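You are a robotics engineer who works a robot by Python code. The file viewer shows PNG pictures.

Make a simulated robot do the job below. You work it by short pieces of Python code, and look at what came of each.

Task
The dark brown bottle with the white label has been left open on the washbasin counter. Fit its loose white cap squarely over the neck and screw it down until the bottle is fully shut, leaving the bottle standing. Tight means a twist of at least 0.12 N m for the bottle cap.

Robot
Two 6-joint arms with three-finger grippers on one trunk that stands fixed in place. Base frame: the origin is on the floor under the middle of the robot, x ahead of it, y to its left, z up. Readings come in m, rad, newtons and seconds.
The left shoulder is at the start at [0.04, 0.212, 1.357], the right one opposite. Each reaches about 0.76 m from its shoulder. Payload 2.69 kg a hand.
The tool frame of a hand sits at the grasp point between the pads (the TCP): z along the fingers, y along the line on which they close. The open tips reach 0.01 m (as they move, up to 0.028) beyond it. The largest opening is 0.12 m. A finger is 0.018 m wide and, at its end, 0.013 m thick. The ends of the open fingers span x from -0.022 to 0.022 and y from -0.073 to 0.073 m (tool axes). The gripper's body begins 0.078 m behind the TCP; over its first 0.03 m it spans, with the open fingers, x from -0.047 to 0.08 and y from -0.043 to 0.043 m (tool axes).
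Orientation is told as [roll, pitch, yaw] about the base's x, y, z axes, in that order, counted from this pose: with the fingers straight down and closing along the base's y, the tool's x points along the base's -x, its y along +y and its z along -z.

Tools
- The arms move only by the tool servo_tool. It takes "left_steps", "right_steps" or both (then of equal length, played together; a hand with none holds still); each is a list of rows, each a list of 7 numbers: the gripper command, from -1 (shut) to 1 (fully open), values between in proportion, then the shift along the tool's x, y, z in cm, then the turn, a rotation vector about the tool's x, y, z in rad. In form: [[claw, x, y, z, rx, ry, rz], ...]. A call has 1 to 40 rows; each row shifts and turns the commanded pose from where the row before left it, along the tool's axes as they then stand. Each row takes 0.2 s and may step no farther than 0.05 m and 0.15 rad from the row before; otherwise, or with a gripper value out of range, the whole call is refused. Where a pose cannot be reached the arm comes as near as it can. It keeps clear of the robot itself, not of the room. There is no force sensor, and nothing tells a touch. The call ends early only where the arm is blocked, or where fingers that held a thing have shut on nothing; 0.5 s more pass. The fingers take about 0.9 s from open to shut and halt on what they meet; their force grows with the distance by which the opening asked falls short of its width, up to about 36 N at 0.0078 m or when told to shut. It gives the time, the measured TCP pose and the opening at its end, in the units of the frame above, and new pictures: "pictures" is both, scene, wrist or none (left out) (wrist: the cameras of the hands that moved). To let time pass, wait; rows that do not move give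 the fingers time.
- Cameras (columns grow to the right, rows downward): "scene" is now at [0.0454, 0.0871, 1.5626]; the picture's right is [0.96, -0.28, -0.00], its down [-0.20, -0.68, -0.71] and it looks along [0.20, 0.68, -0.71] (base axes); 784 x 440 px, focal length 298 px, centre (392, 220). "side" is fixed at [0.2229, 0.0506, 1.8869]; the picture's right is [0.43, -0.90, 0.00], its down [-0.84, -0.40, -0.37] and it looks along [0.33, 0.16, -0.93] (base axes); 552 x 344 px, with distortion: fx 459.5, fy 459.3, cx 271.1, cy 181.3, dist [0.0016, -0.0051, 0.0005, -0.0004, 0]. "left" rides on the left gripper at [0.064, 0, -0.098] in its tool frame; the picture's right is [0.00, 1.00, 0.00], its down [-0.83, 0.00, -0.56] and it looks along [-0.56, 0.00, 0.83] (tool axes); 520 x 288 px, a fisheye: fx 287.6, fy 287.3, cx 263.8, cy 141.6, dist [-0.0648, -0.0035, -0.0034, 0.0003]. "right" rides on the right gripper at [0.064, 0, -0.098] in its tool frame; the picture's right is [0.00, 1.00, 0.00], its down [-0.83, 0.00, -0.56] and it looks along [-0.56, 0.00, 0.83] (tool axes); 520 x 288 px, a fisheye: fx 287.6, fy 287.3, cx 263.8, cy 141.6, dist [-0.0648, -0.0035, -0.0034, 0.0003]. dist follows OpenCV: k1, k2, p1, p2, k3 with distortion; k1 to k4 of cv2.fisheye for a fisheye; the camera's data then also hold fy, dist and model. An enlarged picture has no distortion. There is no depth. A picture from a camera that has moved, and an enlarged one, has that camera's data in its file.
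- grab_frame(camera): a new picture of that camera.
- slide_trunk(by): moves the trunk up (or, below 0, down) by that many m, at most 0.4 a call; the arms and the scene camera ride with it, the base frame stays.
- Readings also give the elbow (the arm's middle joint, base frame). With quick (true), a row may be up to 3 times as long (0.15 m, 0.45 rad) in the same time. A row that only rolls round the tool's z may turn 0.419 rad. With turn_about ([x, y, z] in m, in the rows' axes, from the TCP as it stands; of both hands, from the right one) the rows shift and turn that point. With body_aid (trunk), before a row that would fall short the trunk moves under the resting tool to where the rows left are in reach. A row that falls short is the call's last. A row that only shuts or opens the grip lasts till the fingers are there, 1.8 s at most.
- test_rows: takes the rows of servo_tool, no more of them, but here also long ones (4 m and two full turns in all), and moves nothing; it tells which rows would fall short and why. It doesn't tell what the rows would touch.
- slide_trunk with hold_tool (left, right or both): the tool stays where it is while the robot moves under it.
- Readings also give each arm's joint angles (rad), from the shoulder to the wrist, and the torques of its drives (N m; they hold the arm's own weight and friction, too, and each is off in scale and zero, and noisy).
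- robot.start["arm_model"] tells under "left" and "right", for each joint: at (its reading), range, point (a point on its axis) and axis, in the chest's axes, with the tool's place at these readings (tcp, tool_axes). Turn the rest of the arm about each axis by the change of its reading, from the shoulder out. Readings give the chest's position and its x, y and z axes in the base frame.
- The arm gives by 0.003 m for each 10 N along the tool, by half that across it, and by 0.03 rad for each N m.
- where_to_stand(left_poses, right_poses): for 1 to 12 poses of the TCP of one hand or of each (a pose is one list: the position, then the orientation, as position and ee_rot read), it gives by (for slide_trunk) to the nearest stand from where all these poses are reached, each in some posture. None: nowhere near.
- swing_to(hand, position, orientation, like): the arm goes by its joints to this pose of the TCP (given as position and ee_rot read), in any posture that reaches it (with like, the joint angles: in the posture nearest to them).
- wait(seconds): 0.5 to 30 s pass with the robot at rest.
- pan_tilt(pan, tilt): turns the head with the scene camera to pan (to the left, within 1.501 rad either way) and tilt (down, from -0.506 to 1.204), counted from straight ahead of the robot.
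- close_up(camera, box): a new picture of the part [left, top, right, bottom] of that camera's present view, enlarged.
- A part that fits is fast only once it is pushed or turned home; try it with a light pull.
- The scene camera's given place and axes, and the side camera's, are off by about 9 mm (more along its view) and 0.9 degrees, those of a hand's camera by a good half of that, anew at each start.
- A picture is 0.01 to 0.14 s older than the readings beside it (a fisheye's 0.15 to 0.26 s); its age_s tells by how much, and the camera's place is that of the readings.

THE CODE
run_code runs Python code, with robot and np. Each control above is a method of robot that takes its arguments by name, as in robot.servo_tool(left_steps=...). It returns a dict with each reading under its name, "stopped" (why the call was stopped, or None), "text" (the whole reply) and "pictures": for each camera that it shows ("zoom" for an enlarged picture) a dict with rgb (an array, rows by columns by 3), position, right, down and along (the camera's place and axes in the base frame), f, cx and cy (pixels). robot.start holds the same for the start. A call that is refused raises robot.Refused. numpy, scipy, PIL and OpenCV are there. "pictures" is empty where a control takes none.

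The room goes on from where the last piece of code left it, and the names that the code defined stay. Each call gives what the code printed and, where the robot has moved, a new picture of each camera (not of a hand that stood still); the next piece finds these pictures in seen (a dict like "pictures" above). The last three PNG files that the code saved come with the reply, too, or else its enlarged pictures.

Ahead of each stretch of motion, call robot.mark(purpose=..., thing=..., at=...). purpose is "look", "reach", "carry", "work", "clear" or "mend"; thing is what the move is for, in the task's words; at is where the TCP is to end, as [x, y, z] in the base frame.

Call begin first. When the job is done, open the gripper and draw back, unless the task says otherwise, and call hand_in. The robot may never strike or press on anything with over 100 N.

Request:
begin()

```text
The code runs in /workdir/runs/start0.
t: 0.0
left_position: [0.3059, 0.4478, 1.1606]
left_ee_rot: [0.0, -0.001, -0.001]
left_width: 0.1199
left_joint angles: [-0.082, 1.766, 0.0, 1.908, 1.73, -1.428, 0.332]
left_joint torques: [4.69, 12.57, 0.24, -1.46, -0.02, 0.06, -0.12]
left_elbow: [0.0717, 0.5016, 1.4114]
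right_position: [0.5529, -0.2124, 1.1357]
right_ee_rot: [0.001, 0.001, 0.001]
right_width: 0.12
right_joint angles: [1.215, 0.0, 0.0, 0.796, 0.0, -2.011, 0.0]
right_joint torques: [18.07, -0.03, 0.41, 3.87, 0.18, 0.02, 0.04]
right_elbow: [0.3232, -0.2124, 1.2816]
trunk travel left (down, up): [-0.484, 0.014]
chest position: [0.0, 0.0014, 1.3573]
chest axes: [[1.0, 0.0, -0.0002], [0.0, 1.0, -0.0002], [0.0002, 0.0002, 1.0]]
head pan, tilt: [1.29, 0.785]
at 0 s; pictures: scene, right, left, side
```

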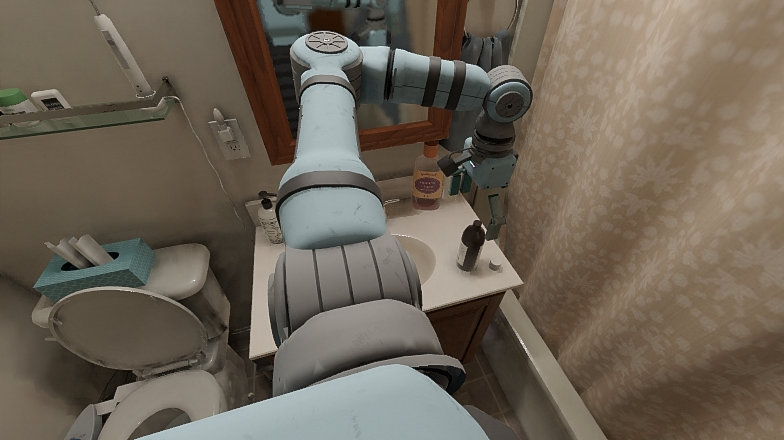

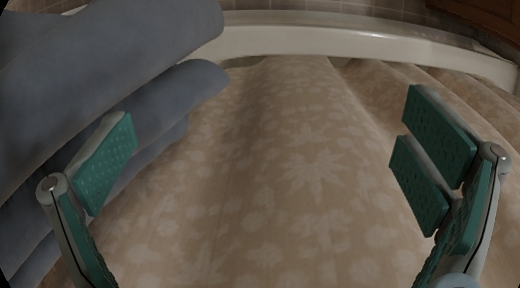

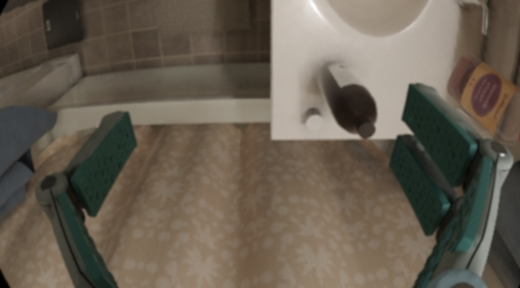

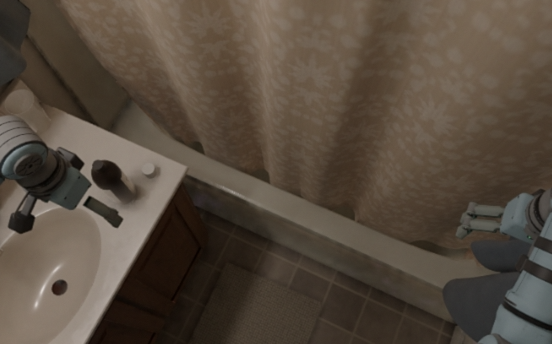

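```python
from PIL import Image
import json
S=robot.start
print(S.keys())
print(json.dumps(S['arm_model'],default=lambda o:np.array(o).tolist()))
for k,p in S['pictures'].items():
    print(k,{a:b for a,b in p.items() if a!='rgb'})
z1=robot.close_up(camera='scene',box=[440,205,520,285])['pictures']['zoom']
z2=robot.close_up(camera='side',box=[80,140,180,220])['pictures']['zoom']
z3=robot.close_up(camera='left',box=[290,50,390,150])['pictures']['zoom']
for z in (z1,z2,z3): print({a:b for a,b in z.items() if a!='rgb'},z['rgb'].shape)
```

```text
dict_keys(['stopped', 'text', 't', 'left_position', 'left_ee_rot', 'left_width', 'left_joint angles', 'left_joint torques', 'left_elbow', 'right_position', 'right_ee_rot', 'right_width', 'right_joint angles', 'right_joint torques', 'right_elbow', 'trunk travel left (down, up)', 'chest position', 'chest axes', 'head pan, tilt', 'pictures', 'arm_model'])
{"left": {"at": [-0.08238, 1.76697, 0.0, 1.90782, 1.72945, -1.4282, 0.33214], "range": [[-1.15192, 2.96706], [-0.40143, 2.56563], [0.0, 0.0], [0.03491, 2.51327], [-2.86234, 2.86234], [-2.00713, 2.00713], [-3.00197, 3.00197]], "point": [[0.0398, 0.1471, 0.0001], [0.0398, 0.2118, 0.0001], [0.0412, 0.298, 0.0172], [0.0721, 0.4993, 0.0549], [0.1531, 0.5002, 0.0484], [0.305, 0.4475, 0.0253], [0.3051, 0.4475, -0.0297]], "axis": [[0.0, -1.0, -0.0002], [0.9966, 0.0, -0.0822], [0.0, 0.0, 0.0], [-0.0806, 0.1951, -0.9775], [-0.9353, 0.3243, 0.1418], [-0.3276, -0.9448, 0.0], [-0.0003, 0.0001, 1.0]], "slides": [false, false, false, false, false, false, false], "tcp": [0.3051, 0.4475, -0.1951], "tool_axes": [[-1.0, 0.0016, -0.0003], [0.0016, 1.0, -0.0001], [0.0003, -0.0001, -1.0]]}, "right": {"at": [1.21423, 0.0, 0.0, 0.79517, 0.0, -2.0101, 0.0], "range": [[-1.15192, 2.96706], [-0.40143, 2.56563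], [0.0, 0.0], [0.03491, 2.51327], [-2.86234, 2.86234], [-2.00713, 2.00713], [-3.00197, 3.00197]], "point": [[0.0398, -0.1476, 0.0001], [0.0398, -0.2123, 0.0001], [0.1222, -0.2123, -0.0306], [0.3241, -0.2123, -0.0762], [0.4051, -0.2123, -0.0688], [0.5522, -0.2124, 0.0002], [0.5521, -0.2123, -0.0548]], "axis": [[0.0, -1.0, -0.0002], [-0.3489, 0.0002, -0.9372], [0.0, 0.0, 0.0], [0.0, -1.0, -0.0002], [0.9053, -0.0001, 0.4248], [0.0, -1.0, -0.0002], [-0.0005, 0.0002, -1.0]], "slides": [false, false, false, false, false, false, false], "tcp": [0.5521, -0.2123, -0.2202], "tool_axes": [[-1.0, 0.0, 0.0005], [0.0, 1.0, 0.0002], [-0.0005, 0.0002, -1.0]]}}
scene {'position': array([0.0454, 0.0871, 1.5626]), 'right': array([ 9.606e-01, -2.779e-01, -1.000e-04]), 'down': array([-0.1968, -0.68  , -0.7063]), 'along': array([ 0.1962,  0.6785, -0.7079]), 'f': 298.5, 'cx': 392.0, 'cy': 220.0, 'age_s': 0.053}
right {'position': array([ 0.4893, -0.2113,  1.2351]), 'right': array([-3.3e-03,  1.0e+00,  6.0e-04]), 'down': array([0.8312, 0.0025, 0.5559]), 'along': array([ 0.5559,  0.0024, -0.8312]), 'f': 287.6, 'cx': 263.8, 'cy': 141.6, 'fy': 287.3, 'dist': array([-0.0648, -0.0035, -0.0034,  0.0003]), 'model': 'fisheye', 'age_s': 0.232}
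left {'position': array([0.2431, 0.4485, 1.2595]), 'right': array([5.6e-03, 1.0e+00, 1.0e-04]), 'down': array([ 0.8314, -0.0048,  0.5558]), 'along': array([ 0.5557, -0.0031, -0.8314]), 'f': 287.6, 'cx': 263.8, 'cy': 141.6, 'fy': 287.3, 'dist': array([-0.0648, -0.0035, -0.0034,  0.0003]), 'model': 'fisheye', 'age_s': 0.227}
side {'position': array([0.2229, 0.0506, 1.8869]), 'right': array([ 0.4303, -0.9027,  0.    ]), 'down': array([-0.8399, -0.4004, -0.3664]), 'along': array([ 0.3307,  0.1577, -0.9305]), 'f': 459.5, 'cx': 271.1, 'cy': 181.3, 'fy': 459.3, 'dist': array([ 0.0016, -0.0051,  0.0005, -0.0004,  0.    ]), 'model': 'radial', 'age_s': 0.093}
{'position': array([0.0454, 0.0871, 1.5626]), 'right': array([ 9.606e-01, -2.779e-01, -1.000e-04]), 'down': array([-0.1968, -0.68  , -0.7063]), 'along': array([ 0.1962,  0.6785, -0.7079]), 'f': 1642.0, 'cx': -92.0, 'cy': 82.5, 'age_s': 0.053} (440, 784, 3)
{'position': array([0.2229, 0.0506, 1.8869]), 'right': array([ 0.4303, -0.9027,  0.    ]), 'down': array([-0.8399, -0.4004, -0.3664]), 'along': array([ 0.3307,  0.1577, -0.9305]), 'f': 1989.1, 'cx': 886.5, 'cy': 179.1, 'age_s': 0.093} (347, 552, 3)
{'position': array([0.2431, 0.4485, 1.2595]), 'right': array([5.6e-03, 1.0e+00, 1.0e-04]), 'down': array([ 0.8314, -0.0048,  0.5558]), 'along': array([ 0.5557, -0.0031, -0.8314]), 'f': 1272.6, 'cx': -116.4, 'cy': 470.6, 'age_s': 0.227} (520, 520, 3)
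at 0 s; pictures: 002_zoom.png, 003_zoom.png, 004_zoom.png
```

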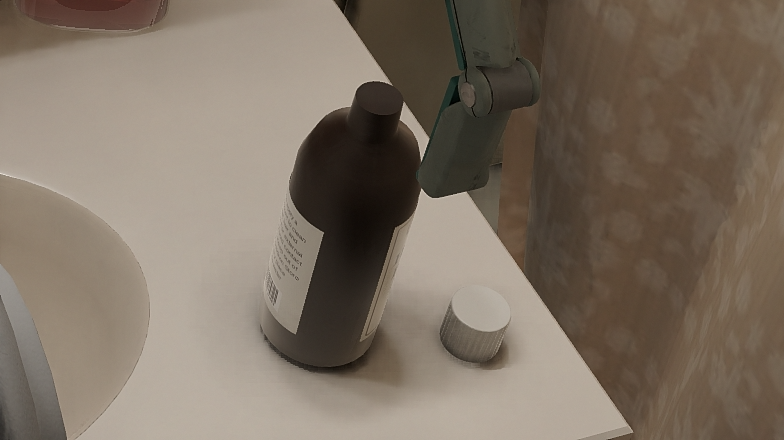

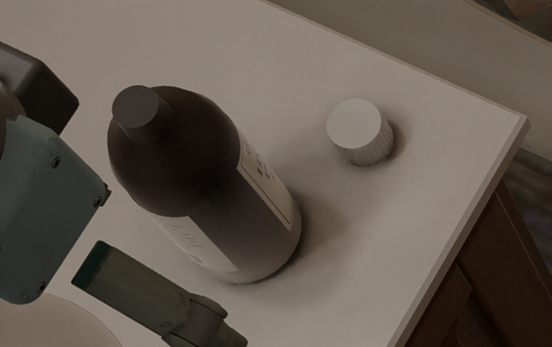

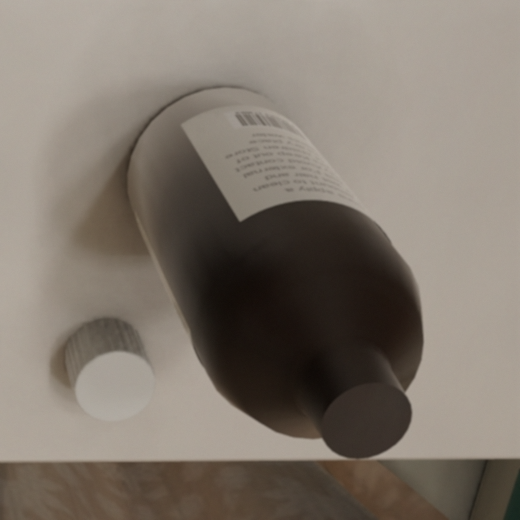

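```python
import cv2
from scipy.spatial.transform import Rotation as Rot
def ray(p,u,v):
    if 'dist' in p and p.get('model'):
        K=np.array([[p['f'],0,p['cx']],[0,p['fy'],p['cy']],[0,0,1.]])
        pt=np.array([[[u,v]]],float)
        if p['model']=='fisheye': x,y=cv2.fisheye.undistortPoints(pt,K,np.array(p['dist']))[0,0]
        else: x,y=cv2.undistortPoints(pt,K,np.array(p['dist']))[0,0]
    else: x,y=(u-p['cx'])/p['f'],(v-p['cy'])/p['f']
    d=np.array(p['right'])*x+np.array(p['down'])*y+np.array(p['along'])
    return np.array(p['position']),d/np.linalg.norm(d)
def tri(rs):
    A=0;b=0
    for o,d in rs:
        M=np.eye(3)-np.outer(d,d);A=A+M;b=b+M@o
    x=np.linalg.solve(A,b)
    return x,[round(float(np.linalg.norm(np.cross(x-o,d))),4) for o,d in rs]
def onz(p,u,v,z):
    o,d=ray(p,u,v);return o+d*(z-o[2])/d[2]
def proj(p,X):
    d=np.array(X)-p['position'];x,y,z=d@p['right'],d@p['down'],d@p['along']
    return np.stack([p['f']*x/z+p['cx'],p['f']*y/z+p['cy']],-1)
np.set_printoptions(precision=4,suppress=True,linewidth=150)
print('neck',tri([ray(z1,378.5,98),ray(z2,135.5,106),ray(z3,366.5,419.5)]))
print('cap',tri([ray(z1,480,308),ray(z2,353.5,123),ray(z3,114.5,386)]))
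P=S['pictures']
print('corner',tri([ray(z1,633,430),ray(z2,527,117),ray(P['left'],271.5,139)]))
for a,b in [(z1,z2),(z1,z3),(z2,z3)]:
    pts={id(z1):[(378.5,98),(480,308)],id(z2):[(135.5,106),(353.5,123)],id(z3):[(366.5,419.5),(114.5,386)]}
    print([tri([ray(a,*pts[id(a)][i]),ray(b,*pts[id(b)][i])]) for i in (0,1)])
for k in ['scene','side','left']:
    im=Image.fromarray(P[k]['rgb']);im.resize((im.width*2,im.height*2),Image.LANCZOS).save(f'{k}2.png')
```

```text
neck (array([0.4216, 0.5677, 0.9777]), [0.0069, 0.0072, 0.0074])
cap (array([0.5035, 0.5354, 0.817 ]), [0.0074, 0.0067, 0.0061])
corner (array([0.5624, 0.4583, 0.7811]), [0.0088, 0.0068, 0.0061])
[(array([0.4136, 0.5478, 1.0034]), [0.0027, 0.0027]), (array([0.4911, 0.5158, 0.8513]), [0.0027, 0.0027])]
[(array([0.4284, 0.5773, 0.9691]), [0.0059, 0.0059]), (array([0.5071, 0.5401, 0.814 ]), [0.0059, 0.0059])]
[(array([0.4268, 0.5772, 0.9559]), [0.005, 0.005]), (array([0.509 , 0.5415, 0.7945]), [0.0034, 0.0034])]
at 0 s; pictures: scene2.png, side2.png, left2.png
```

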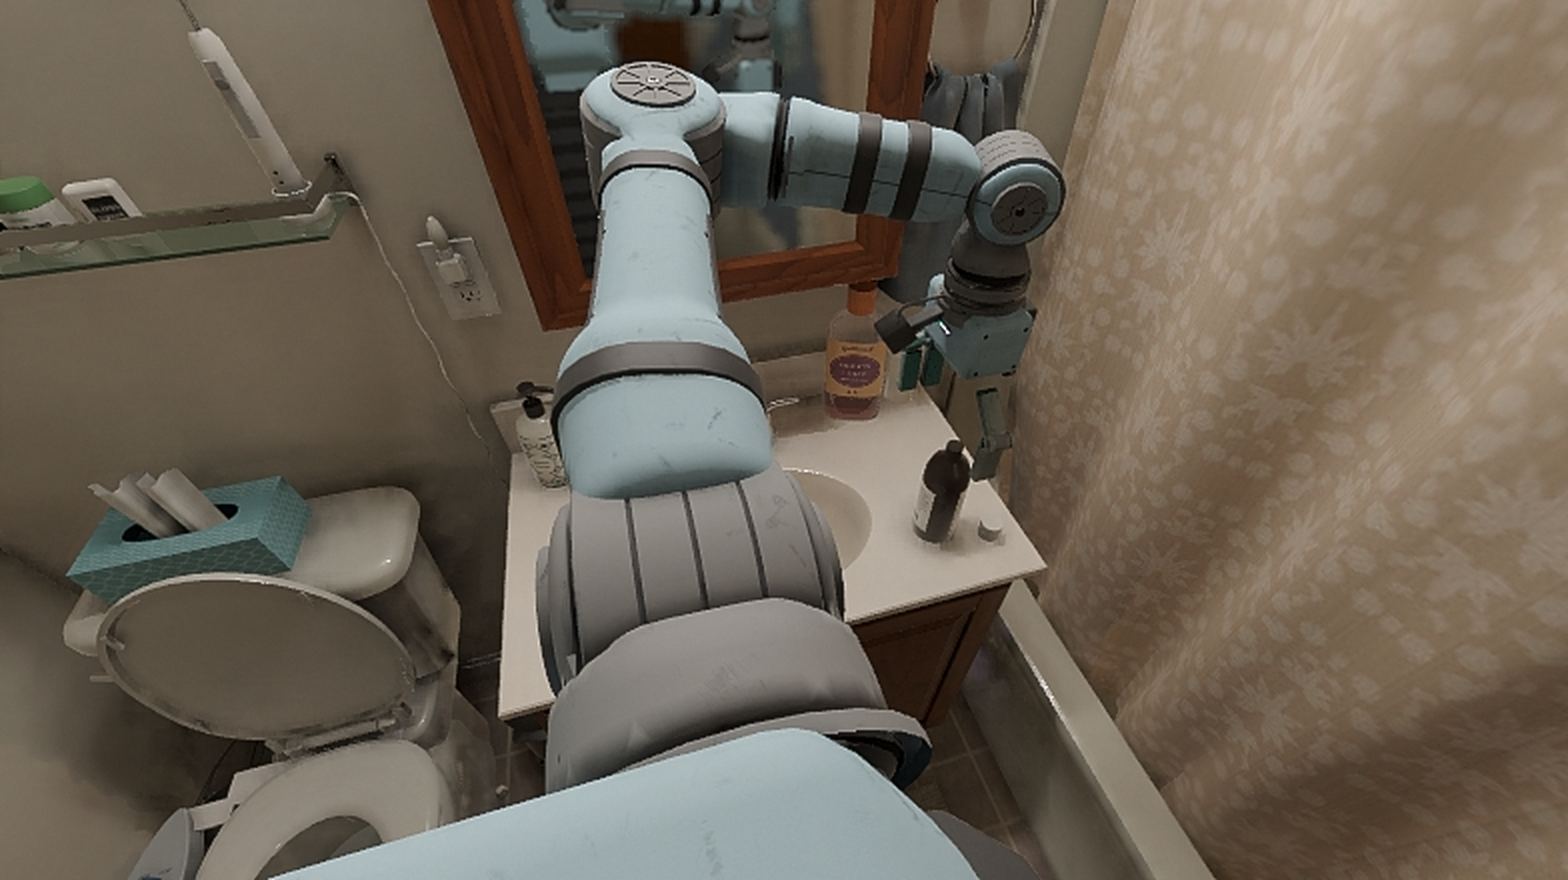

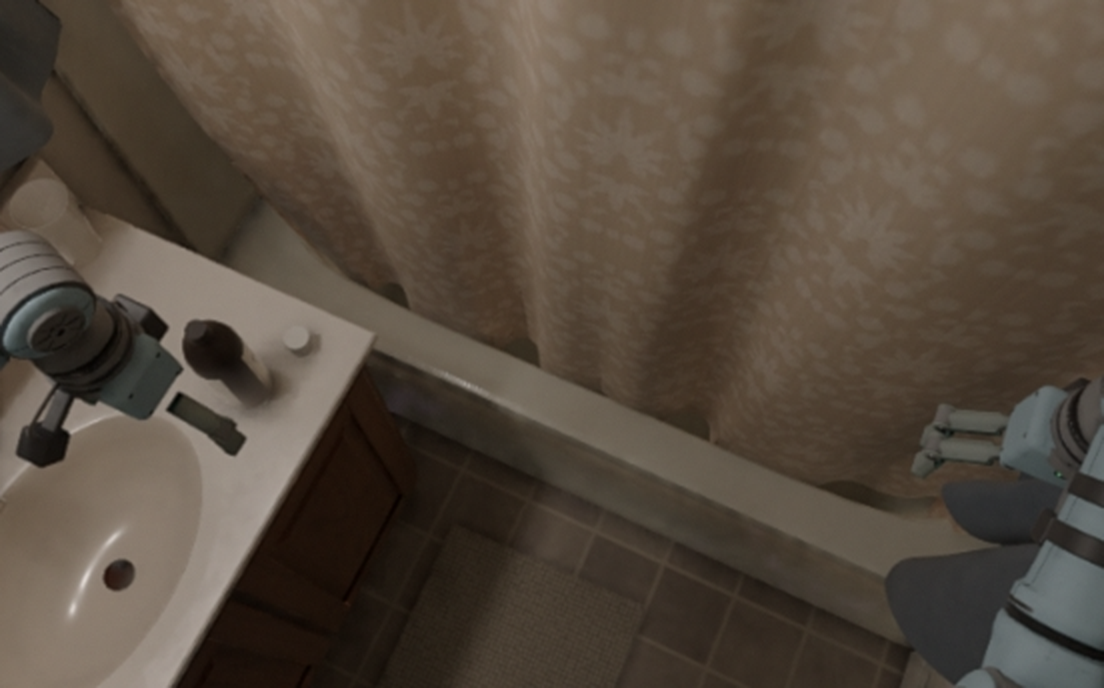

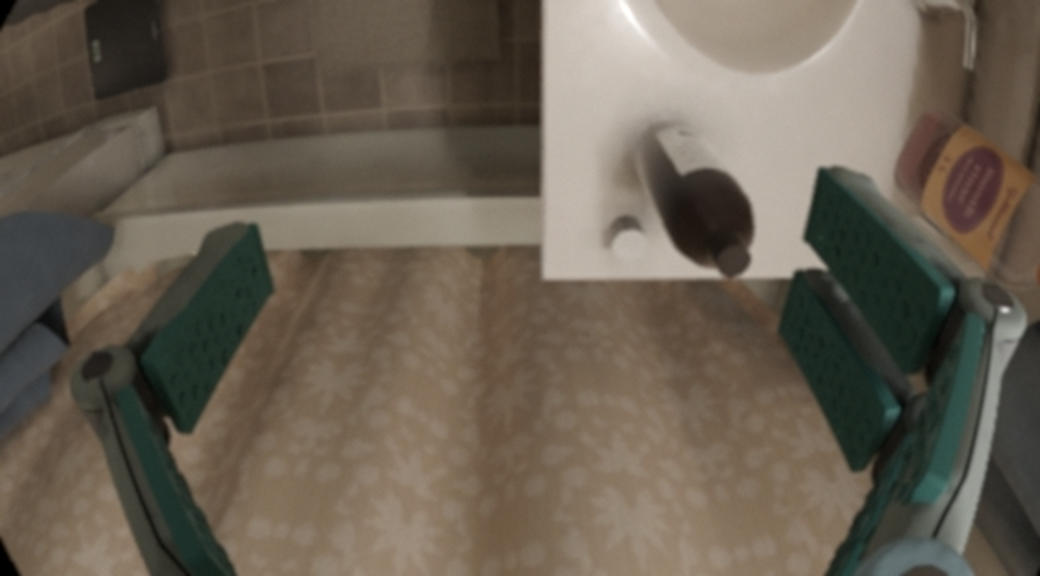

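```python
R0=np.diag([-1.,1,-1])
def e2R(e): return Rot.from_euler('xyz',e).as_matrix()@R0
def R2e(R): return Rot.from_matrix(R@R0.T).as_euler('xyz')
def toolR(yaw,tilt):
    # fingers lean outward (toward direction yaw) by tilt
    return Rot.from_euler('z',yaw).as_matrix()@Rot.from_euler('y',-tilt).as_matrix()@R0
def ask(**k):
    try: print(robot.where_to_stand(**k)['text'])
    except robot.Refused as e: print('ref',e)
for t in (0,10,15,20,25,30):
    print(t,end=' ');ask(left_poses=[[0.506,0.539,0.825]+list(R2e(toolR(0.61,np.radians(t))))])
for d in (-0.01,0,0.005,0.01):
    print('bottle',d,end=' ');ask(left_poses=[[0.425+d,0.572+d,0.99,0,0,0]])
ask(right_poses=[[0.425,0.572,0.87]+list(R2e(toolR(1.1,np.radians(90))))])
# towels near right arm
print(tri([ray(P['right'],229,80),ray(P['side'],471,245)]),tri([ray(P['right'],223,20),ray(P['side'],443,290),ray(P['left'],57,118)]))
a=robot.close_up(camera='side',box=[400,160,552,344])
b=robot.close_up(camera='left',box=[0,0,200,220])
r=robot.grab_frame(camera='right');print(r['text'])
Image.fromarray(r['pictures']['right']['rgb']).resize((1040,576),Image.LANCZOS).save('r.png')
Image.fromarray(a['pictures']['zoom']['rgb']).save('a.png');Image.fromarray(b['pictures']['zoom']['rgb']).save('b.png')
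```

```text
0 by: None
10 by: None
15 by: None
20 by: -0.3
25 by: -0.3
30 by: -0.3
bottle -0.01 by: None
bottle 0 by: None
bottle 0.005 by: None
bottle 0.01 by: None
solution.py:74: UserWarning: Gimbal lock detected. Setting third angle to zero since it is not possible to uniquely determine all angles.
by: None
(array([ 0.6533, -0.2635,  0.8261]), [0.0034, 0.0034]) (array([ 0.6092, -0.3094,  0.5396]), [0.009, 0.0041, 0.0083])
taken
at 0 s; pictures: scene, side, r.png, a.png, b.png
```

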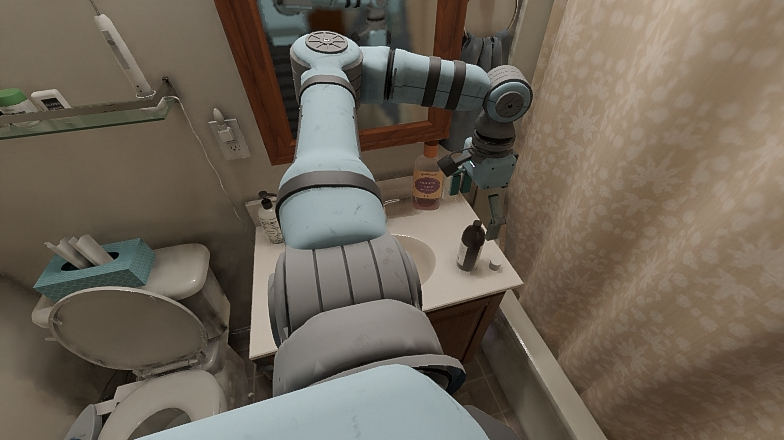

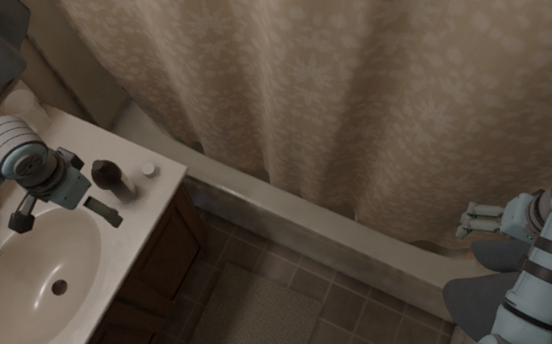

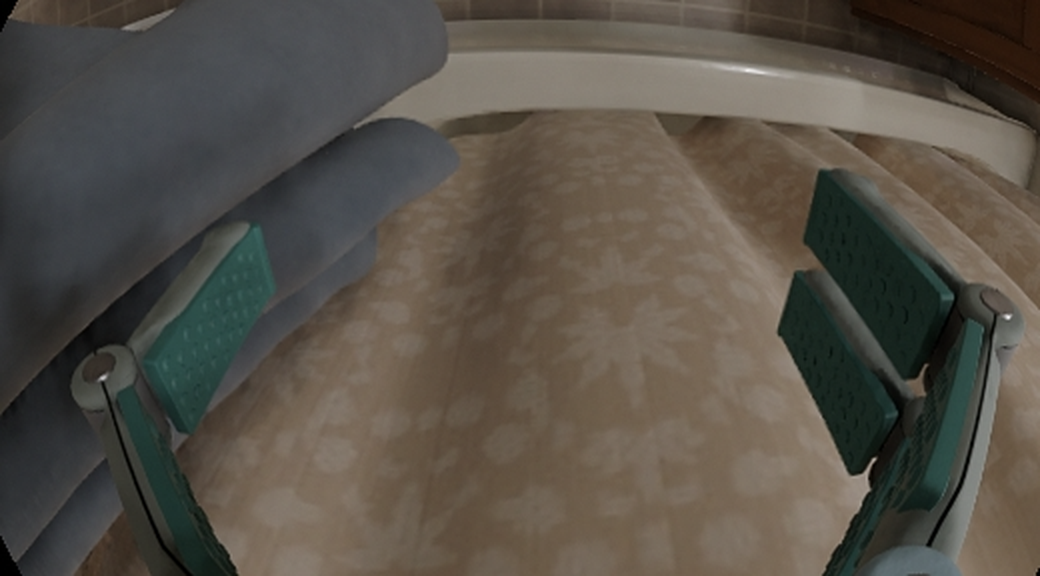

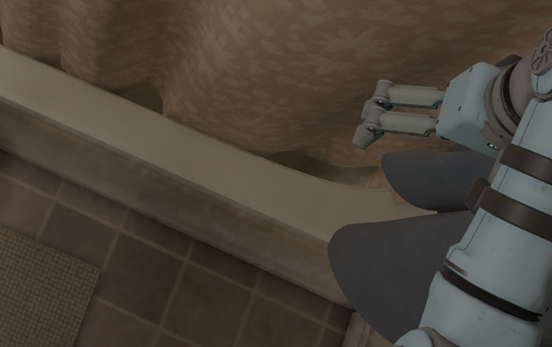

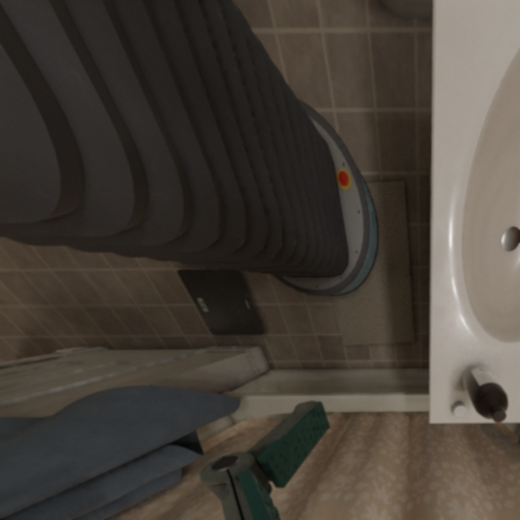

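```python
from scipy.optimize import least_squares
from scipy.spatial.transform import Slerp
AM=S['arm_model']
def fk(h,q,chest=np.array([0,0.0014,1.3573]),pts=False):
    m=AM[h];R=np.eye(3);t=np.zeros(3);out=[]
    for i in range(7):
        a=np.array(m['axis'][i]);p=np.array(m['point'][i])
        out.append(R@p+t+chest)
        if np.linalg.norm(a)==0: continue
        Ri=Rot.from_rotvec(a/np.linalg.norm(a)*(q[i]-m['at'][i])).as_matrix()
        t=t+R@(p-Ri@p);R=R@Ri
    tcp=R@np.array(m['tcp'])+t+chest;Rt=R@np.array(m['tool_axes']).T
    return (tcp,Rt,out) if pts else (tcp,Rt)
def ik(h,p,R,q0,cz):
    m=AM[h];idx=[0,1,3,4,5,6];rg=np.array(m['range'])[idx]
    def full(x): q=np.zeros(7);q[idx]=x;return q
    def f(x):
        t,Rt=fk(h,full(x),np.array([0,0.0014,cz]))
        return np.r_[t-p,0.2*Rot.from_matrix(Rt@R.T).as_rotvec()]
    s=least_squares(f,np.clip(np.array(q0)[idx],rg[:,0]+1e-4,rg[:,1]-1e-4),bounds=(rg[:,0],rg[:,1]))
    return full(s.x),np.linalg.norm(s.fun)
def pose(r,h): return np.array(r[h+'_position']),e2R(r[h+'_ee_rot'])
def rows_from(p0,R0_,poses,gs):
    rows=[];p,R=p0,R0_
    for (p1,R1),g in zip(poses,gs):
        rows.append([float(g)]+list(map(float,R.T@(p1-p)*100))+list(map(float,Rot.from_matrix(R.T@R1).as_rotvec())))
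        p,R=p1,R1
    return rows
pl,Rl=pose(S,'left');pr,Rr=pose(S,'right')
for t in (8,10,12,14,16,18):
    print(t,robot.test_rows(left_steps=rows_from(pl,Rl,[(np.array([0.506,0.539,1.145]),toolR(0.61,np.radians(t)))],[1]))['text'])
```

```text
8 left hand would fall short: row 1 (row 1: joint 1, 4 at its end (1 is at the shoulder); short by 0.02 m and 0.052 rad; no clear posture reaches the last pose from here; it does with the tool turned by [0.157, -0.209, 0.0] rad about the base axes; with body_aid the robot looks for a place from which the rows are in reach)
10 left hand would fall short: row 1 (row 1: joint 1, 4 at its end (1 is at the shoulder); short by 0.012 m and 0.035 rad; another posture of the arm reaches the last pose; with body_aid the robot looks for a place from which the rows are in reach)
12 left hand would fall short: row 1 (row 1: joint 1, 4 at its end (1 is at the shoulder); short by 0.004 m and 0.017 rad; another posture of the arm reaches the last pose; with body_aid the robot looks for a place from which the rows are in reach)
14 every row is in reach
16 every row is in reach
18 every row is in reach
at 0 s; pictures: scene, side
```

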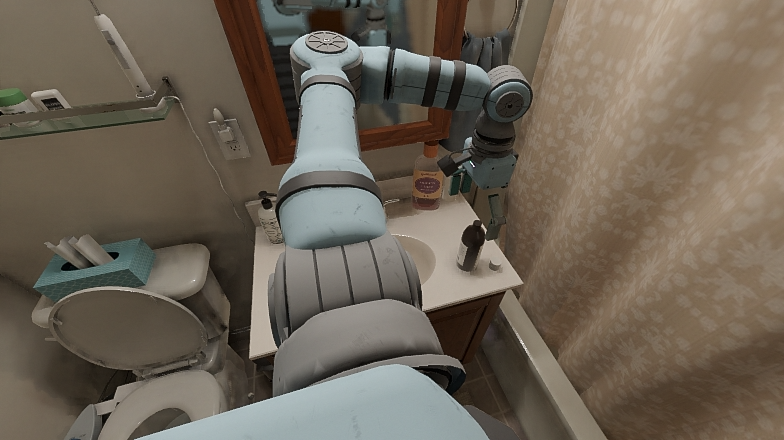

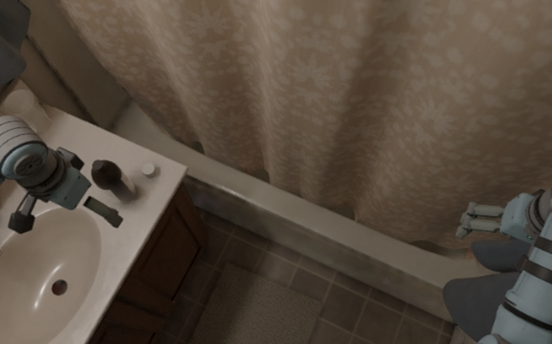

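```python
cz=1.067
ql=np.array(S['left_joint angles']);qr=np.array(S['right_joint angles'])
rad=np.radians
def show(h,name,p,R,q0,cz):
    q,e=ik(h,np.array(p),R,q0,cz);_,_,pts=fk(h,q,np.array([0,0.0014,cz]),True)
    print(h,name,q.round(2),round(e,4),'elbow',pts[3].round(3),'wrist',pts[5].round(3));return q
qn=[1.0,1.0,0,0.9,0.9,-1.6,0.5]
show('left','pre hi',[0.41,0.558,1.06],toolR(rad(43),rad(12)),qn,1.357)
show('left','pre',[0.41,0.558,1.06],toolR(rad(43),rad(12)),qn,cz)
show('left','neck',[0.425,0.572,0.985],toolR(rad(43),rad(12)),qn,cz)
show('left','cap',[0.506,0.539,0.825],toolR(rad(35),rad(16)),qn,cz)
for H in ([0.44,0.13],[0.46,0.13],[0.42,0.12]):
    print(H)
    for y in (-135,-90,-45,0,45,90,135):
        show('left',f'H{y}',H+[1.02],toolR(rad(y),rad(16)),[1.2,0,0,1,0,-1.9,rad(y)],cz)
    for ps in (75,90):
        show('right',f'hold{ps}',H+[0.89],toolR(rad(ps),rad(90)),[0.6,-0.2,0,1,-1.5,-1.2,1.5],cz)
        show('right',f'hold{ps}',H+[0.89],toolR(rad(ps),rad(90)),[0.6,-0.2,0,1,1.5,-1.2,-1.5],cz)
f1=robot.close_up(camera='left',box=[60,100,180,220])['pictures']['zoom']
f2=robot.close_up(camera='left',box=[350,75,510,245])['pictures']['zoom']
```

```text
left pre hi [ 0.55  0.91  0.    1.23  0.69 -1.71  0.45] 0.0 elbow [0.158 0.444 1.218] wrist [0.376 0.527 1.276]
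left pre [ 0.96  1.21  0.    1.51  1.01 -2.01  0.55] 0.0778 elbow [0.14  0.488 1.031] wrist [0.287 0.527 1.217]
left neck [ 1.56  0.75  0.    0.6   0.01 -2.01  0.  ] 0.0182 elbow [0.254 0.413 1.093] wrist [0.41  0.558 1.204]
left cap [ 1.03  0.66  0.    0.84  0.3  -1.67  0.14] 0.0 elbow [0.253 0.393 0.973] wrist [0.456 0.504 1.037]
[0.44, 0.13]
left H-135 [ 1.85 -0.1   0.    0.03  0.28 -2.01 -2.15] 0.0763 elbow [0.313 0.183 1.174] wrist [0.547 0.159 1.221]
left H-90 [ 1.88 -0.07  0.    0.03  0.32 -2.01 -1.4 ] 0.081 elbow [0.31  0.192 1.182] wrist [0.544 0.174 1.235]
left H-45 [ 1.92 -0.12  0.    0.03  0.22 -2.01 -0.61] 0.0976 elbow [0.304 0.179 1.193] wrist [0.534 0.151 1.255]
left H0 [ 1.94 -0.22  0.    0.03  0.02 -2.01  0.22] 0.1026 elbow [0.297 0.15  1.196] wrist [0.522 0.097 1.262]
left H45 [ 1.91 -0.3   0.    0.03 -0.15 -2.01  1.03] 0.0888 elbow [0.294 0.126 1.187] wrist [0.517 0.055 1.245]
left H90 [ 1.87 -0.31  0.    0.03 -0.19 -2.01  1.79] 0.0762 elbow [0.298 0.124 1.177] wrist [0.522 0.051 1.226]
left H135 [ 1.85 -0.26  0.    0.03 -0.09 -2.01  2.56] 0.0794 elbow [0.305 0.139 1.172] wrist [0.533 0.078 1.217]
right hold75 [ 0.35 -0.4   0.    1.6  -2.06  1.35  1.95] 0.0067 elbow [ 0.158 -0.096  0.823] wrist [ 0.39  -0.088  0.887]
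right hold75 [ 0.35 -0.4   0.    1.6   1.09 -1.35 -1.19] 0.0066 elbow [ 0.158 -0.096  0.823] wrist [ 0.39  -0.088  0.887]
right hold90 [ 0.54 -0.33  0.    1.33 -1.89  1.49  1.88] 0.0 elbow [ 0.206 -0.117  0.843] wrist [ 0.44 -0.09  0.89]
right hold90 [ 0.54 -0.33  0.    1.33  1.25 -1.49 -1.26] 0.0 elbow [ 0.206 -0.117  0.843] wrist [ 0.44 -0.09  0.89]
[0.46, 0.13]
left H-135 [ 1.85 -0.09  0.    0.03  0.27 -2.01 -2.16] 0.0572 elbow [0.312 0.186 1.175] wrist [0.547 0.164 1.223]
left H-90 [ 1.88 -0.07  0.    0.03  0.32 -2.01 -1.41] 0.0626 elbow [0.31  0.194 1.182] wrist [0.544 0.178 1.236]
left H-45 [ 1.92 -0.11  0.    0.03  0.22 -2.01 -0.62] 0.0826 elbow [0.304 0.182 1.193] wrist [0.535 0.156 1.256]
left H0 [ 1.94 -0.21  0.    0.03  0.02 -2.01  0.21] 0.0887 elbow [0.297 0.153 1.196] wrist [0.523 0.103 1.263]
left H45 [ 1.91 -0.29  0.    0.03 -0.15 -2.01  1.02] 0.0727 elbow [0.295 0.129 1.188] wrist [0.518 0.061 1.247]
left H90 [ 1.88 -0.3   0.    0.03 -0.2  -2.01  1.78] 0.0568 elbow [0.299 0.127 1.178] wrist [0.523 0.056 1.228]
left H135 [ 1.86 -0.25  0.    0.03 -0.09 -2.01  2.55] 0.0614 elbow [0.305 0.141 1.173] wrist [0.533 0.082 1.22 ]
right hold75 [ 0.4  -0.4   0.    1.53 -2.06  1.31  1.95] 0.0 elbow [ 0.171 -0.097  0.829] wrist [ 0.403 -0.083  0.89 ]
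right hold75 [ 0.4  -0.4   0.    1.53  1.08 -1.31 -1.19] 0.0 elbow [ 0.171 -0.097  0.829] wrist [ 0.403 -0.083  0.89 ]
right hold90 [ 0.62 -0.3   0.    1.2  -1.85  1.46  1.83] 0.0 elbow [ 0.224 -0.124  0.855] wrist [ 0.46 -0.09  0.89]
right hold90 [ 0.62 -0.3   0.    1.2   1.29 -1.46 -1.31] 0.0 elbow [ 0.224 -0.124  0.855] wrist [ 0.46 -0.09  0.89]
[0.42, 0.12]
left H-135 [ 1.85 -0.13  0.    0.03  0.29 -2.01 -2.12] 0.0931 elbow [0.312 0.174 1.173] wrist [0.546 0.142 1.219]
left H-90 [ 1.88 -0.11  0.    0.03  0.33 -2.01 -1.36] 0.098 elbow [0.309 0.182 1.181] wrist [0.543 0.156 1.234]
left H-45 [ 1.92 -0.15  0.    0.03  0.22 -2.01 -0.58] 0.1124 elbow [0.303 0.168 1.192] wrist [0.532 0.132 1.255]
left H0 [ 1.94 -0.26  0.    0.03  0.02 -2.01  0.26] 0.116 elbow [0.294 0.139 1.195] wrist [0.518 0.078 1.26 ]
left H45 [ 1.91 -0.34  0.    0.03 -0.14 -2.01  1.07] 0.1035 elbow [0.291 0.116 1.185] wrist [0.511 0.037 1.242]
left H90 [ 1.87 -0.34  0.    0.03 -0.18 -2.01  1.83] 0.0933 elbow [0.295 0.115 1.175] wrist [0.517 0.034 1.223]
left H135 [ 1.85 -0.29  0.    0.03 -0.07 -2.01  2.59] 0.096 elbow [0.303 0.13  1.17 ] wrist [0.529 0.062 1.214]
right hold75 [ 0.28 -0.4   0.    1.71 -2.06  1.4   1.98] 0.0073 elbow [ 0.14  -0.096  0.815] wrist [ 0.37  -0.099  0.887]
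right hold75 [ 0.28 -0.4   0.    1.71  1.08 -1.4  -1.16] 0.0072 elbow [ 0.14  -0.096  0.815] wrist [ 0.37  -0.099  0.887]
right hold90 [ 0.46 -0.33  0.    1.47 -1.9   1.54  1.93] 0.0 elbow [ 0.187 -0.117  0.83 ] wrist [ 0.42 -0.1   0.89]
right hold90 [ 0.46 -0.33  0.    1.47  1.25 -1.54 -1.21] 0.0 elbow [ 0.188 -0.117  0.83 ] wrist [ 0.42 -0.1   0.89]
at 0 s; pictures: 027_zoom.png, 028_zoom.png
```

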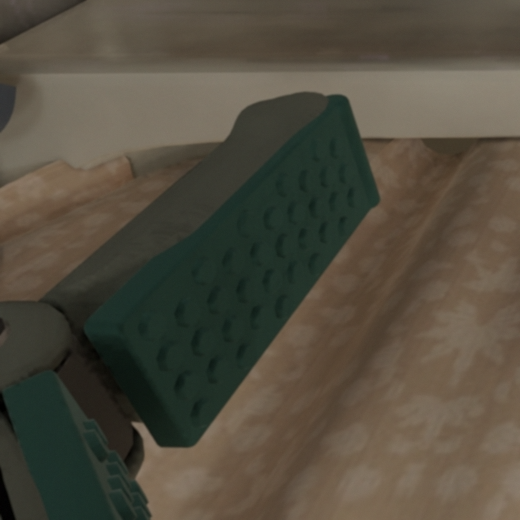

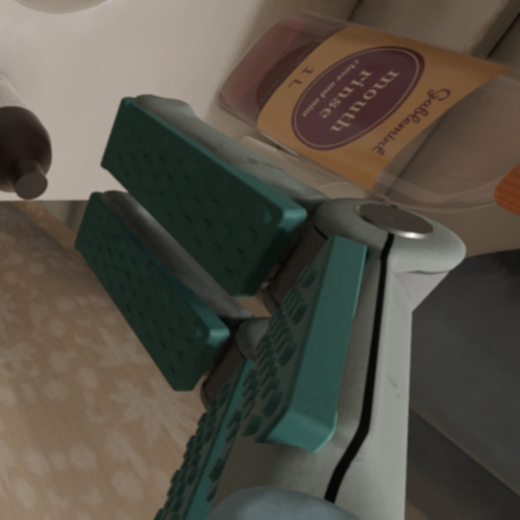

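```python
# closed-form IK (normal branch) for quick searches
L1=np.hypot(0.2843,0.0763);L2=np.hypot(0.2281,0.0764)
A1=np.arctan2(0.2843,0.0763)-1.21423; A2=np.arctan2(0.2281,-0.0764)-1.21423-0.79517
def qik(h,p,R,cz):
    s=1 if h=='left' else -1
    w=np.array(p)-0.2204*R[:,2]-np.array([0.0398,0.0014+s*0.212,cz]);d=np.linalg.norm(w)
    c=(d*d-L1*L1-L2*L2)/(2*L1*L2)
    if abs(c)>1: return None
    q4=np.arccos(c)+A1-A2
    a=L1*np.sin(A1)+L2*np.sin(A2+q4);b=L1*np.cos(A1)+L2*np.cos(A2+q4)
    if abs(w[1])>b: return None
    q2=np.arcsin(s*w[1]/b)
    q1=np.arctan2(w[0],-w[2])-np.arctan2(a,b*np.cos(q2))
    f=np.array([np.sin(q4),s*np.cos(q4)*np.sin(q2),-np.cos(q4)*np.cos(q2)])
    f=np.array([f[0]*np.cos(q1)-f[2]*np.sin(q1),f[1],f[0]*np.sin(q1)+f[2]*np.cos(q1)])
    return q1,q2,q4,np.arccos(np.clip(f@R[:,2],-1,1)),d
def marg(h,p,R,cz):
    r=qik(h,p,R,cz)
    if r is None: return -1
    return min(r[1]+0.401,2.007-r[3],(0.533-r[4])*5,2.5-r[2])
print(qik('left',[0.506,0.539,0.825],toolR(rad(35),rad(16)),1.067))
RR={(ps,ta):toolR(rad(ps),rad(ta)) for ps in range(20,100,10) for ta in (60,70,80,90)}
RL={y:toolR(rad(y),rad(15)) for y in range(-180,180,15)}
res=[]
for x in np.arange(0.40,0.60,0.01):
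  for y in np.arange(0.02,0.2,0.01):
    for z in np.arange(-0.40,-0.14,0.02):
        mv=min(marg('left',[x,y,z+dz],R0,0) for dz in (0,0.02))
        if mv<0: continue
        mr,k=max((marg('right',[x,y,z-0.11],R,0),k) for k,R in RR.items())
        if mr<0: continue
        ok=[yy for yy,R in RL.items() if marg('left',[x,y,z],R,0)>0.03]
        res.append((round(min(mv,mr),3),round(x,2),round(y,2),round(z,2),k,len(ok),ok))
res.sort(reverse=True)
for r in res[:15]: print(r)
print(len(res))
# fingertip check of the left camera
def camtool(p,r,h):
    t,R=pose(r,h);q=dict(p)
    q['position']=np.array([0.064,0,-0.098]);q['right']=np.array([0,1.,0]);q['down']=np.array([-0.8313,0,-0.5558]);q['along']=np.array([-0.5558,0,0.8313]);return q
c1=camtool(f1,S,'left');c2=camtool(f2,S,'left')
print(proj(c1,[[0.009,-0.06,0.01],[-0.009,-0.06,0.01]]),proj(c2,[[0.022,0.06,0.01],[0.004,0.06,0.01],[-0.004,0.06,0.01],[-0.022,0.06,0.01]]),f1['f'],f2['f'])
for h in ('left','right'):
    t,R=pose(S,h);p=P[h];print(R.T@(p['position']-t),R.T@p['right'],R.T@p['along'])
```

```text
(np.float64(1.0333077208654315), np.float64(0.6619261193912771), np.float64(0.8407503468317051), np.float64(1.6743891848523893), np.float64(0.5087885493192352))
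(np.float64(0.098), np.float64(0.52), np.float64(0.08), np.float64(-0.32), (50, 70), 9, [-120, -105, -90, -75, -60, -45, -30, -15, 0])
(np.float64(0.095), np.float64(0.53), np.float64(0.09), np.float64(-0.3), (50, 70), 9, [-105, -90, -75, -60, -45, -30, -15, 0, 15])
(np.float64(0.095), np.float64(0.52), np.float64(0.08), np.float64(-0.34), (50, 60), 8, [-105, -90, -75, -60, -45, -30, -15, 0])
(np.float64(0.095), np.float64(0.5), np.float64(0.08), np.float64(-0.36), (50, 60), 9, [-120, -105, -90, -75, -60, -45, -30, -15, 0])
(np.float64(0.094), np.float64(0.53), np.float64(0.08), np.float64(-0.3), (50, 70), 8, [-105, -90, -75, -60, -45, -30, -15, 0])
(np.float64(0.091), np.float64(0.52), np.float64(0.07), np.float64(-0.32), (50, 70), 7, [-105, -90, -75, -60, -45, -30, -15])
(np.float64(0.089), np.float64(0.52), np.float64(0.07), np.float64(-0.34), (50, 60), 7, [-105, -90, -75, -60, -45, -30, -15])
(np.float64(0.089), np.float64(0.51), np.float64(0.08), np.float64(-0.34), (50, 60), 9, [-120, -105, -90, -75, -60, -45, -30, -15, 0])
(np.float64(0.084), np.float64(0.52), np.float64(0.09), np.float64(-0.32), (50, 70), 11, [-120, -105, -90, -75, -60, -45, -30, -15, 0, 15, 90])
(np.float64(0.084), np.float64(0.49), np.float64(0.08), np.float64(-0.36), (50, 60), 9, [-135, -120, -105, -90, -75, -60, -45, -30, -15])
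(np.float64(0.083), np.float64(0.54), np.float64(0.1), np.float64(-0.28), (60, 60), 13, [-105, -90, -75, -60, -45, -30, -15, 0, 15, 30, 45, 60, 75])
(np.float64(0.083), np.float64(0.51), np.float64(0.07), np.float64(-0.34), (50, 60), 8, [-120, -105, -90, -75, -60, -45, -30, -15])
(np.float64(0.08), np.float64(0.53), np.float64(0.1), np.float64(-0.3), (60, 60), 14, [-105, -90, -75, -60, -45, -30, -15, 0, 15, 30, 45, 60, 75, 90])
(np.float64(0.08), np.float64(0.53), np.float64(0.07), np.float64(-0.3), (50, 70), 7, [-105, -90, -75, -60, -45, -30, -15])
(np.float64(0.08), np.float64(0.53), np.float64(0.06), np.float64(-0.28), (60, 60), 7, [-105, -90, -75, -60, -45, -30, -15])
508
[[361.8688  92.4928]
 [392.6779 192.2676]] [[101.1121 101.2877]
 [ 81.1719 165.8637]
 [ 73.3135 191.3131]
 [ 57.4892 242.5599]] 805.2 462.7
[ 0.0627  0.0006 -0.099 ] [-0.0046  1.     -0.0001] [-0.5549 -0.0025  0.832 ]
[ 0.0637  0.0013 -0.0993] [0.0023 1.     0.0004] [-0.5567  0.001   0.8306]
at 0 s; pictures: none, as the robot has not moved
```

```python
Rg=toolR(rad(55),rad(19))
p1=np.array([0.465,0.485,1.215])
q1_=show('left','above',p1,Rg,qn,1.357)
for s in np.linspace(0,1,9):
    t,R,pts=fk('left',ql+(q1_-ql)*s,pts=True);print(t.round(3),pts[3].round(3),pts[5].round(3),R[:,2].round(2))
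for cz in (1.18,1.16,1.14):
    print(cz,np.round(qik('left',[0.507,0.54,0.82],Rg,cz),3),[round(marg('left',[0.426,0.574,0.99],toolR(rad(y),rad(19)),cz),2) for y in range(-45,135,15)],marg('left',[0.426,0.574,1.02],toolR(rad(110),rad(19)),cz))
print(qik('right',[0.53,-0.09,1.09],R0,1.357))
print(robot.test_rows(right_steps=rows_from(pr,Rr,[(np.array([0.53,-0.09,1.10]),Rr)],[1]))['text'])
# sizes
def width(p,a,b,X):
    o,d1=ray(p,*a);o,d2=ray(p,*b);return np.arccos(d1@d2)*np.linalg.norm(np.array(X)-o)
print('cap',width(z1,(449,305),(511,313),[0.506,0.539,0.812]),'neck',width(z1,(355,95),(403,102),[0.426,0.574,0.97]),'body',width(z1,(281,222),(408,252),[0.426,0.574,0.88]))
g1=robot.close_up(camera='scene',box=[430,100,550,250])
g2=robot.close_up(camera='side',box=[0,110,140,240])
```

```text
left above [ 0.92  0.72  0.    1.42  0.39 -2.01  0.67] 0.0373 elbow [0.232 0.406 1.245] wrist [0.41  0.447 1.401]
[0.305 0.449 1.162] [0.072 0.501 1.412] [0.305 0.449 1.382] [ 0. -0. -1.]
[0.329 0.479 1.167] [0.067 0.506 1.378] [0.304 0.467 1.385] [ 0.11  0.05 -0.99]
[0.35  0.505 1.17 ] [0.07  0.506 1.343] [0.306 0.482 1.384] [ 0.2   0.11 -0.97]
[0.371 0.525 1.172] [0.083 0.501 1.31 ] [0.312 0.491 1.382] [ 0.27  0.15 -0.95]
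[0.391 0.538 1.173] [0.104 0.491 1.282] [0.324 0.495 1.378] [ 0.31  0.19 -0.93]
[0.412 0.542 1.174] [0.131 0.476 1.261] [0.34  0.493 1.377] [ 0.33  0.22 -0.92]
[0.434 0.537 1.178] [0.163 0.457 1.247] [0.361 0.485 1.379] [ 0.33  0.24 -0.91]
[0.457 0.524 1.186] [0.197 0.433 1.241] [0.385 0.47  1.387] [ 0.32  0.24 -0.91]
[0.479 0.502 1.199] [0.232 0.406 1.246] [0.41  0.447 1.401] [ 0.31  0.25 -0.92]
1.18 [0.922 0.556 0.586 1.294 0.526] [np.float64(0.01), np.float64(0.1), np.float64(0.18), np.float64(0.22), np.float64(0.22), np.float64(0.18), np.float64(0.12), np.float64(0.06), np.float64(0.01), np.float64(-0.01), np.float64(-0.01), np.float64(0.03)] -0.04100052718654057
1.16 [0.911 0.571 0.683 1.383 0.52 ] [np.float64(0.0), np.float64(0.09), np.float64(0.13), np.float64(0.16), np.float64(0.16), np.float64(0.12), np.float64(0.07), np.float64(0.01), np.float64(-0.03), np.float64(-0.05), np.float64(-0.04), np.float64(0.01)] -0.06048344276353479
1.14 [0.916 0.583 0.754 1.458 0.515] [np.float64(-0.0), np.float64(0.05), np.float64(0.07), np.float64(0.1), np.float64(0.1), np.float64(0.06), np.float64(0.01), np.float64(-0.03), np.float64(-0.07), np.float64(-0.08), np.float64(-0.06), np.float64(-0.01)] -0.0724199846268796
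(np.float64(1.0772032216864451), np.float64(-0.2597701093337989), np.float64(0.8626142069150267), np.float64(1.950927583246255), np.float64(0.5069634700843839))
every row is in reach
cap 0.033184462662222865 neck 0.023379991235846952 body 0.06779688704261297
at 0 s; pictures: scene, side, 030_zoom.png, 031_zoom.png
```

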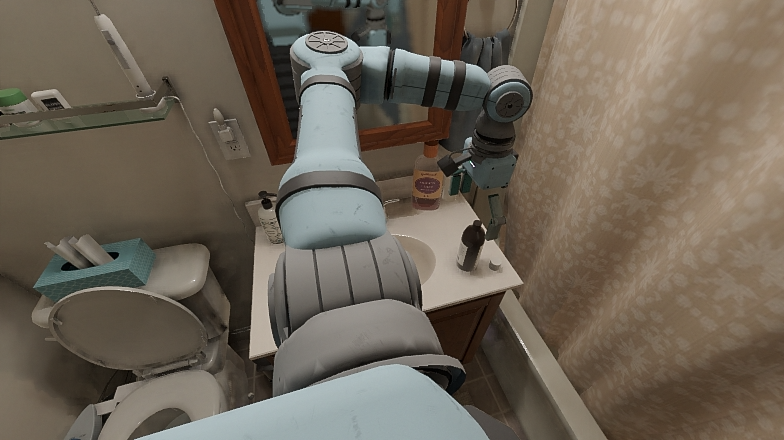

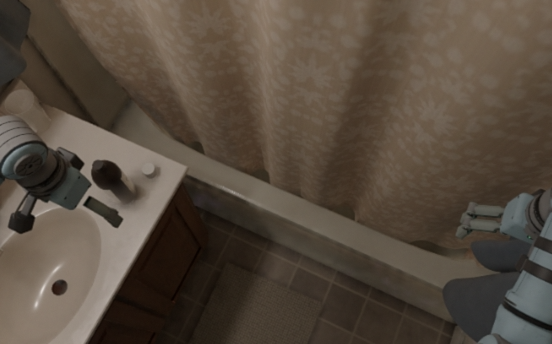

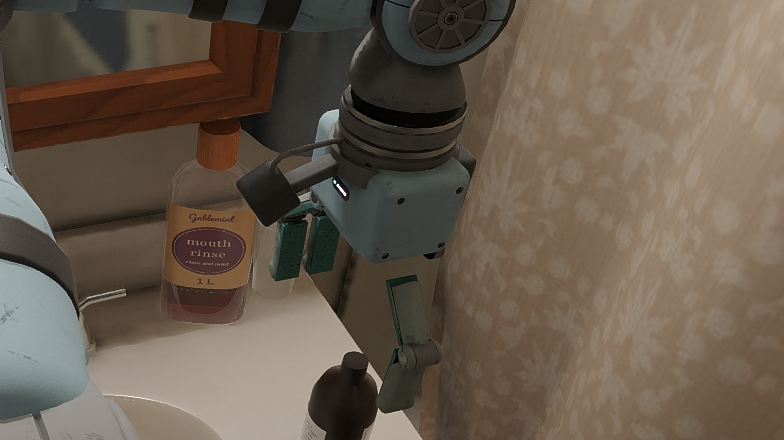

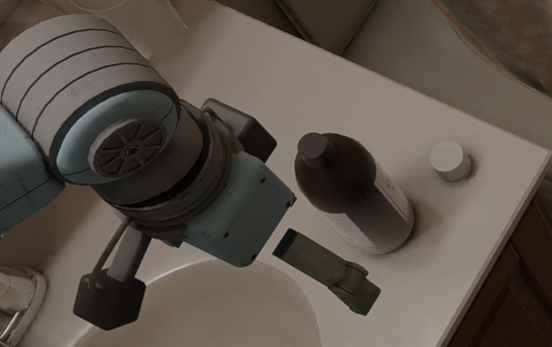

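```python
def ease(n): 
    s=np.arange(1,n+1)/n;return 0.5*s+0.5*(3*s*s-2*s**3)
def line(p0,Ra,p1,Rb,n):
    sl=Slerp([0,1],Rot.from_matrix([Ra,Rb]));return [(p0+(np.array(p1)-p0)*s,sl(min(s,1)).as_matrix()) for s in ease(n)]
p1=np.array([0.50,0.48,1.16])
q1_=show('left','above',p1,Rg,qn,1.357)
assert marg('left',p1,Rg,1.357)>0.03
pR=np.array([0.53,-0.09,1.10])
robot.mark(purpose='clear',thing='towels beside the right hand, before the trunk sinks',at=pR.tolist())
r=robot.servo_tool(right_steps=rows_from(pr,Rr,line(pr,Rr,pR,Rr,5),[1]*5));print(r['stopped'],r['right_position'])
robot.mark(purpose='reach',thing='white cap',at=p1.tolist())
r1=robot.swing_to(hand='left',position=p1.tolist(),orientation=R2e(Rg).tolist(),like=q1_.tolist());print(r1['text'])
```

```text
left above [ 0.98  0.55  0.    1.23  0.14 -1.98  0.61] 0.0 elbow [0.263 0.366 1.24 ] wrist [0.459 0.421 1.368]
Traceback (most recent call last):
  File "code8", line 8, in <module>
    assert marg('left',p1,Rg,1.357)>0.03
           ^^^^^^^^^^^^^^^^^^^^^^^^^^^^^
AssertionError
at 0 s; pictures: none, as the robot has not moved
```

```python
p1=np.array([0.503,0.485,1.145])
q1_=show('left','above',p1,Rg,qn,1.357)
assert marg('left',p1,Rg,1.357)>0.03
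pR=np.array([0.53,-0.09,1.10])
robot.mark(purpose='clear',thing='towels beside the right hand, before the trunk sinks',at=pR.tolist())
r=robot.servo_tool(right_steps=rows_from(pr,Rr,line(pr,Rr,pR,Rr,5),[1]*5));print(r['stopped'],r['right_position'])
robot.mark(purpose='reach',thing='white cap',at=p1.tolist())
r1=robot.swing_to(hand='left',position=p1.tolist(),orientation=R2e(Rg).tolist(),like=q1_.tolist());print(r1['text'])
```

```text
left above [ 0.96  0.55  0.    1.19  0.15 -1.92  0.61] 0.0 elbow [0.26  0.366 1.236] wrist [0.462 0.426 1.353]
None [0.5311, -0.0886, 1.0998]
t: 3.9
left_position: [0.5023, 0.4842, 1.1445]
left_ee_rot: [-0.001, -0.332, 0.961]
left_width: 0.1199
left_joint angles: [0.96, 0.55, 0.0, 1.187, 0.145, -1.923, 0.609]
left_joint torques: [11.17, 5.68, -0.05, 4.37, -0.15, 0.35, -0.03]
left_elbow: [0.2605, 0.3653, 1.237]
right_position: [0.5312, -0.0887, 1.1]
right_ee_rot: [0.001, 0.001, 0.001]
right_width: 0.12
right_joint angles: [1.094, -0.267, 0.0, 0.873, -0.133, -1.977, 0.187]
right_joint torques: [17.13, -1.62, 0.29, 4.2, 0.24, 0.01, 0.0]
right_elbow: [0.3069, -0.1347, 1.2502]
trunk travel left (down, up): [-0.484, 0.014]
chest position: [-0.0001, 0.0014, 1.357]
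chest axes: [[1.0, -0.0001, -0.0001], [0.0001, 1.0, -0.0003], [0.0001, 0.0003, 1.0]]
head pan, tilt: [1.29, 0.785]
at 4 s; pictures: scene, right, left, side
```

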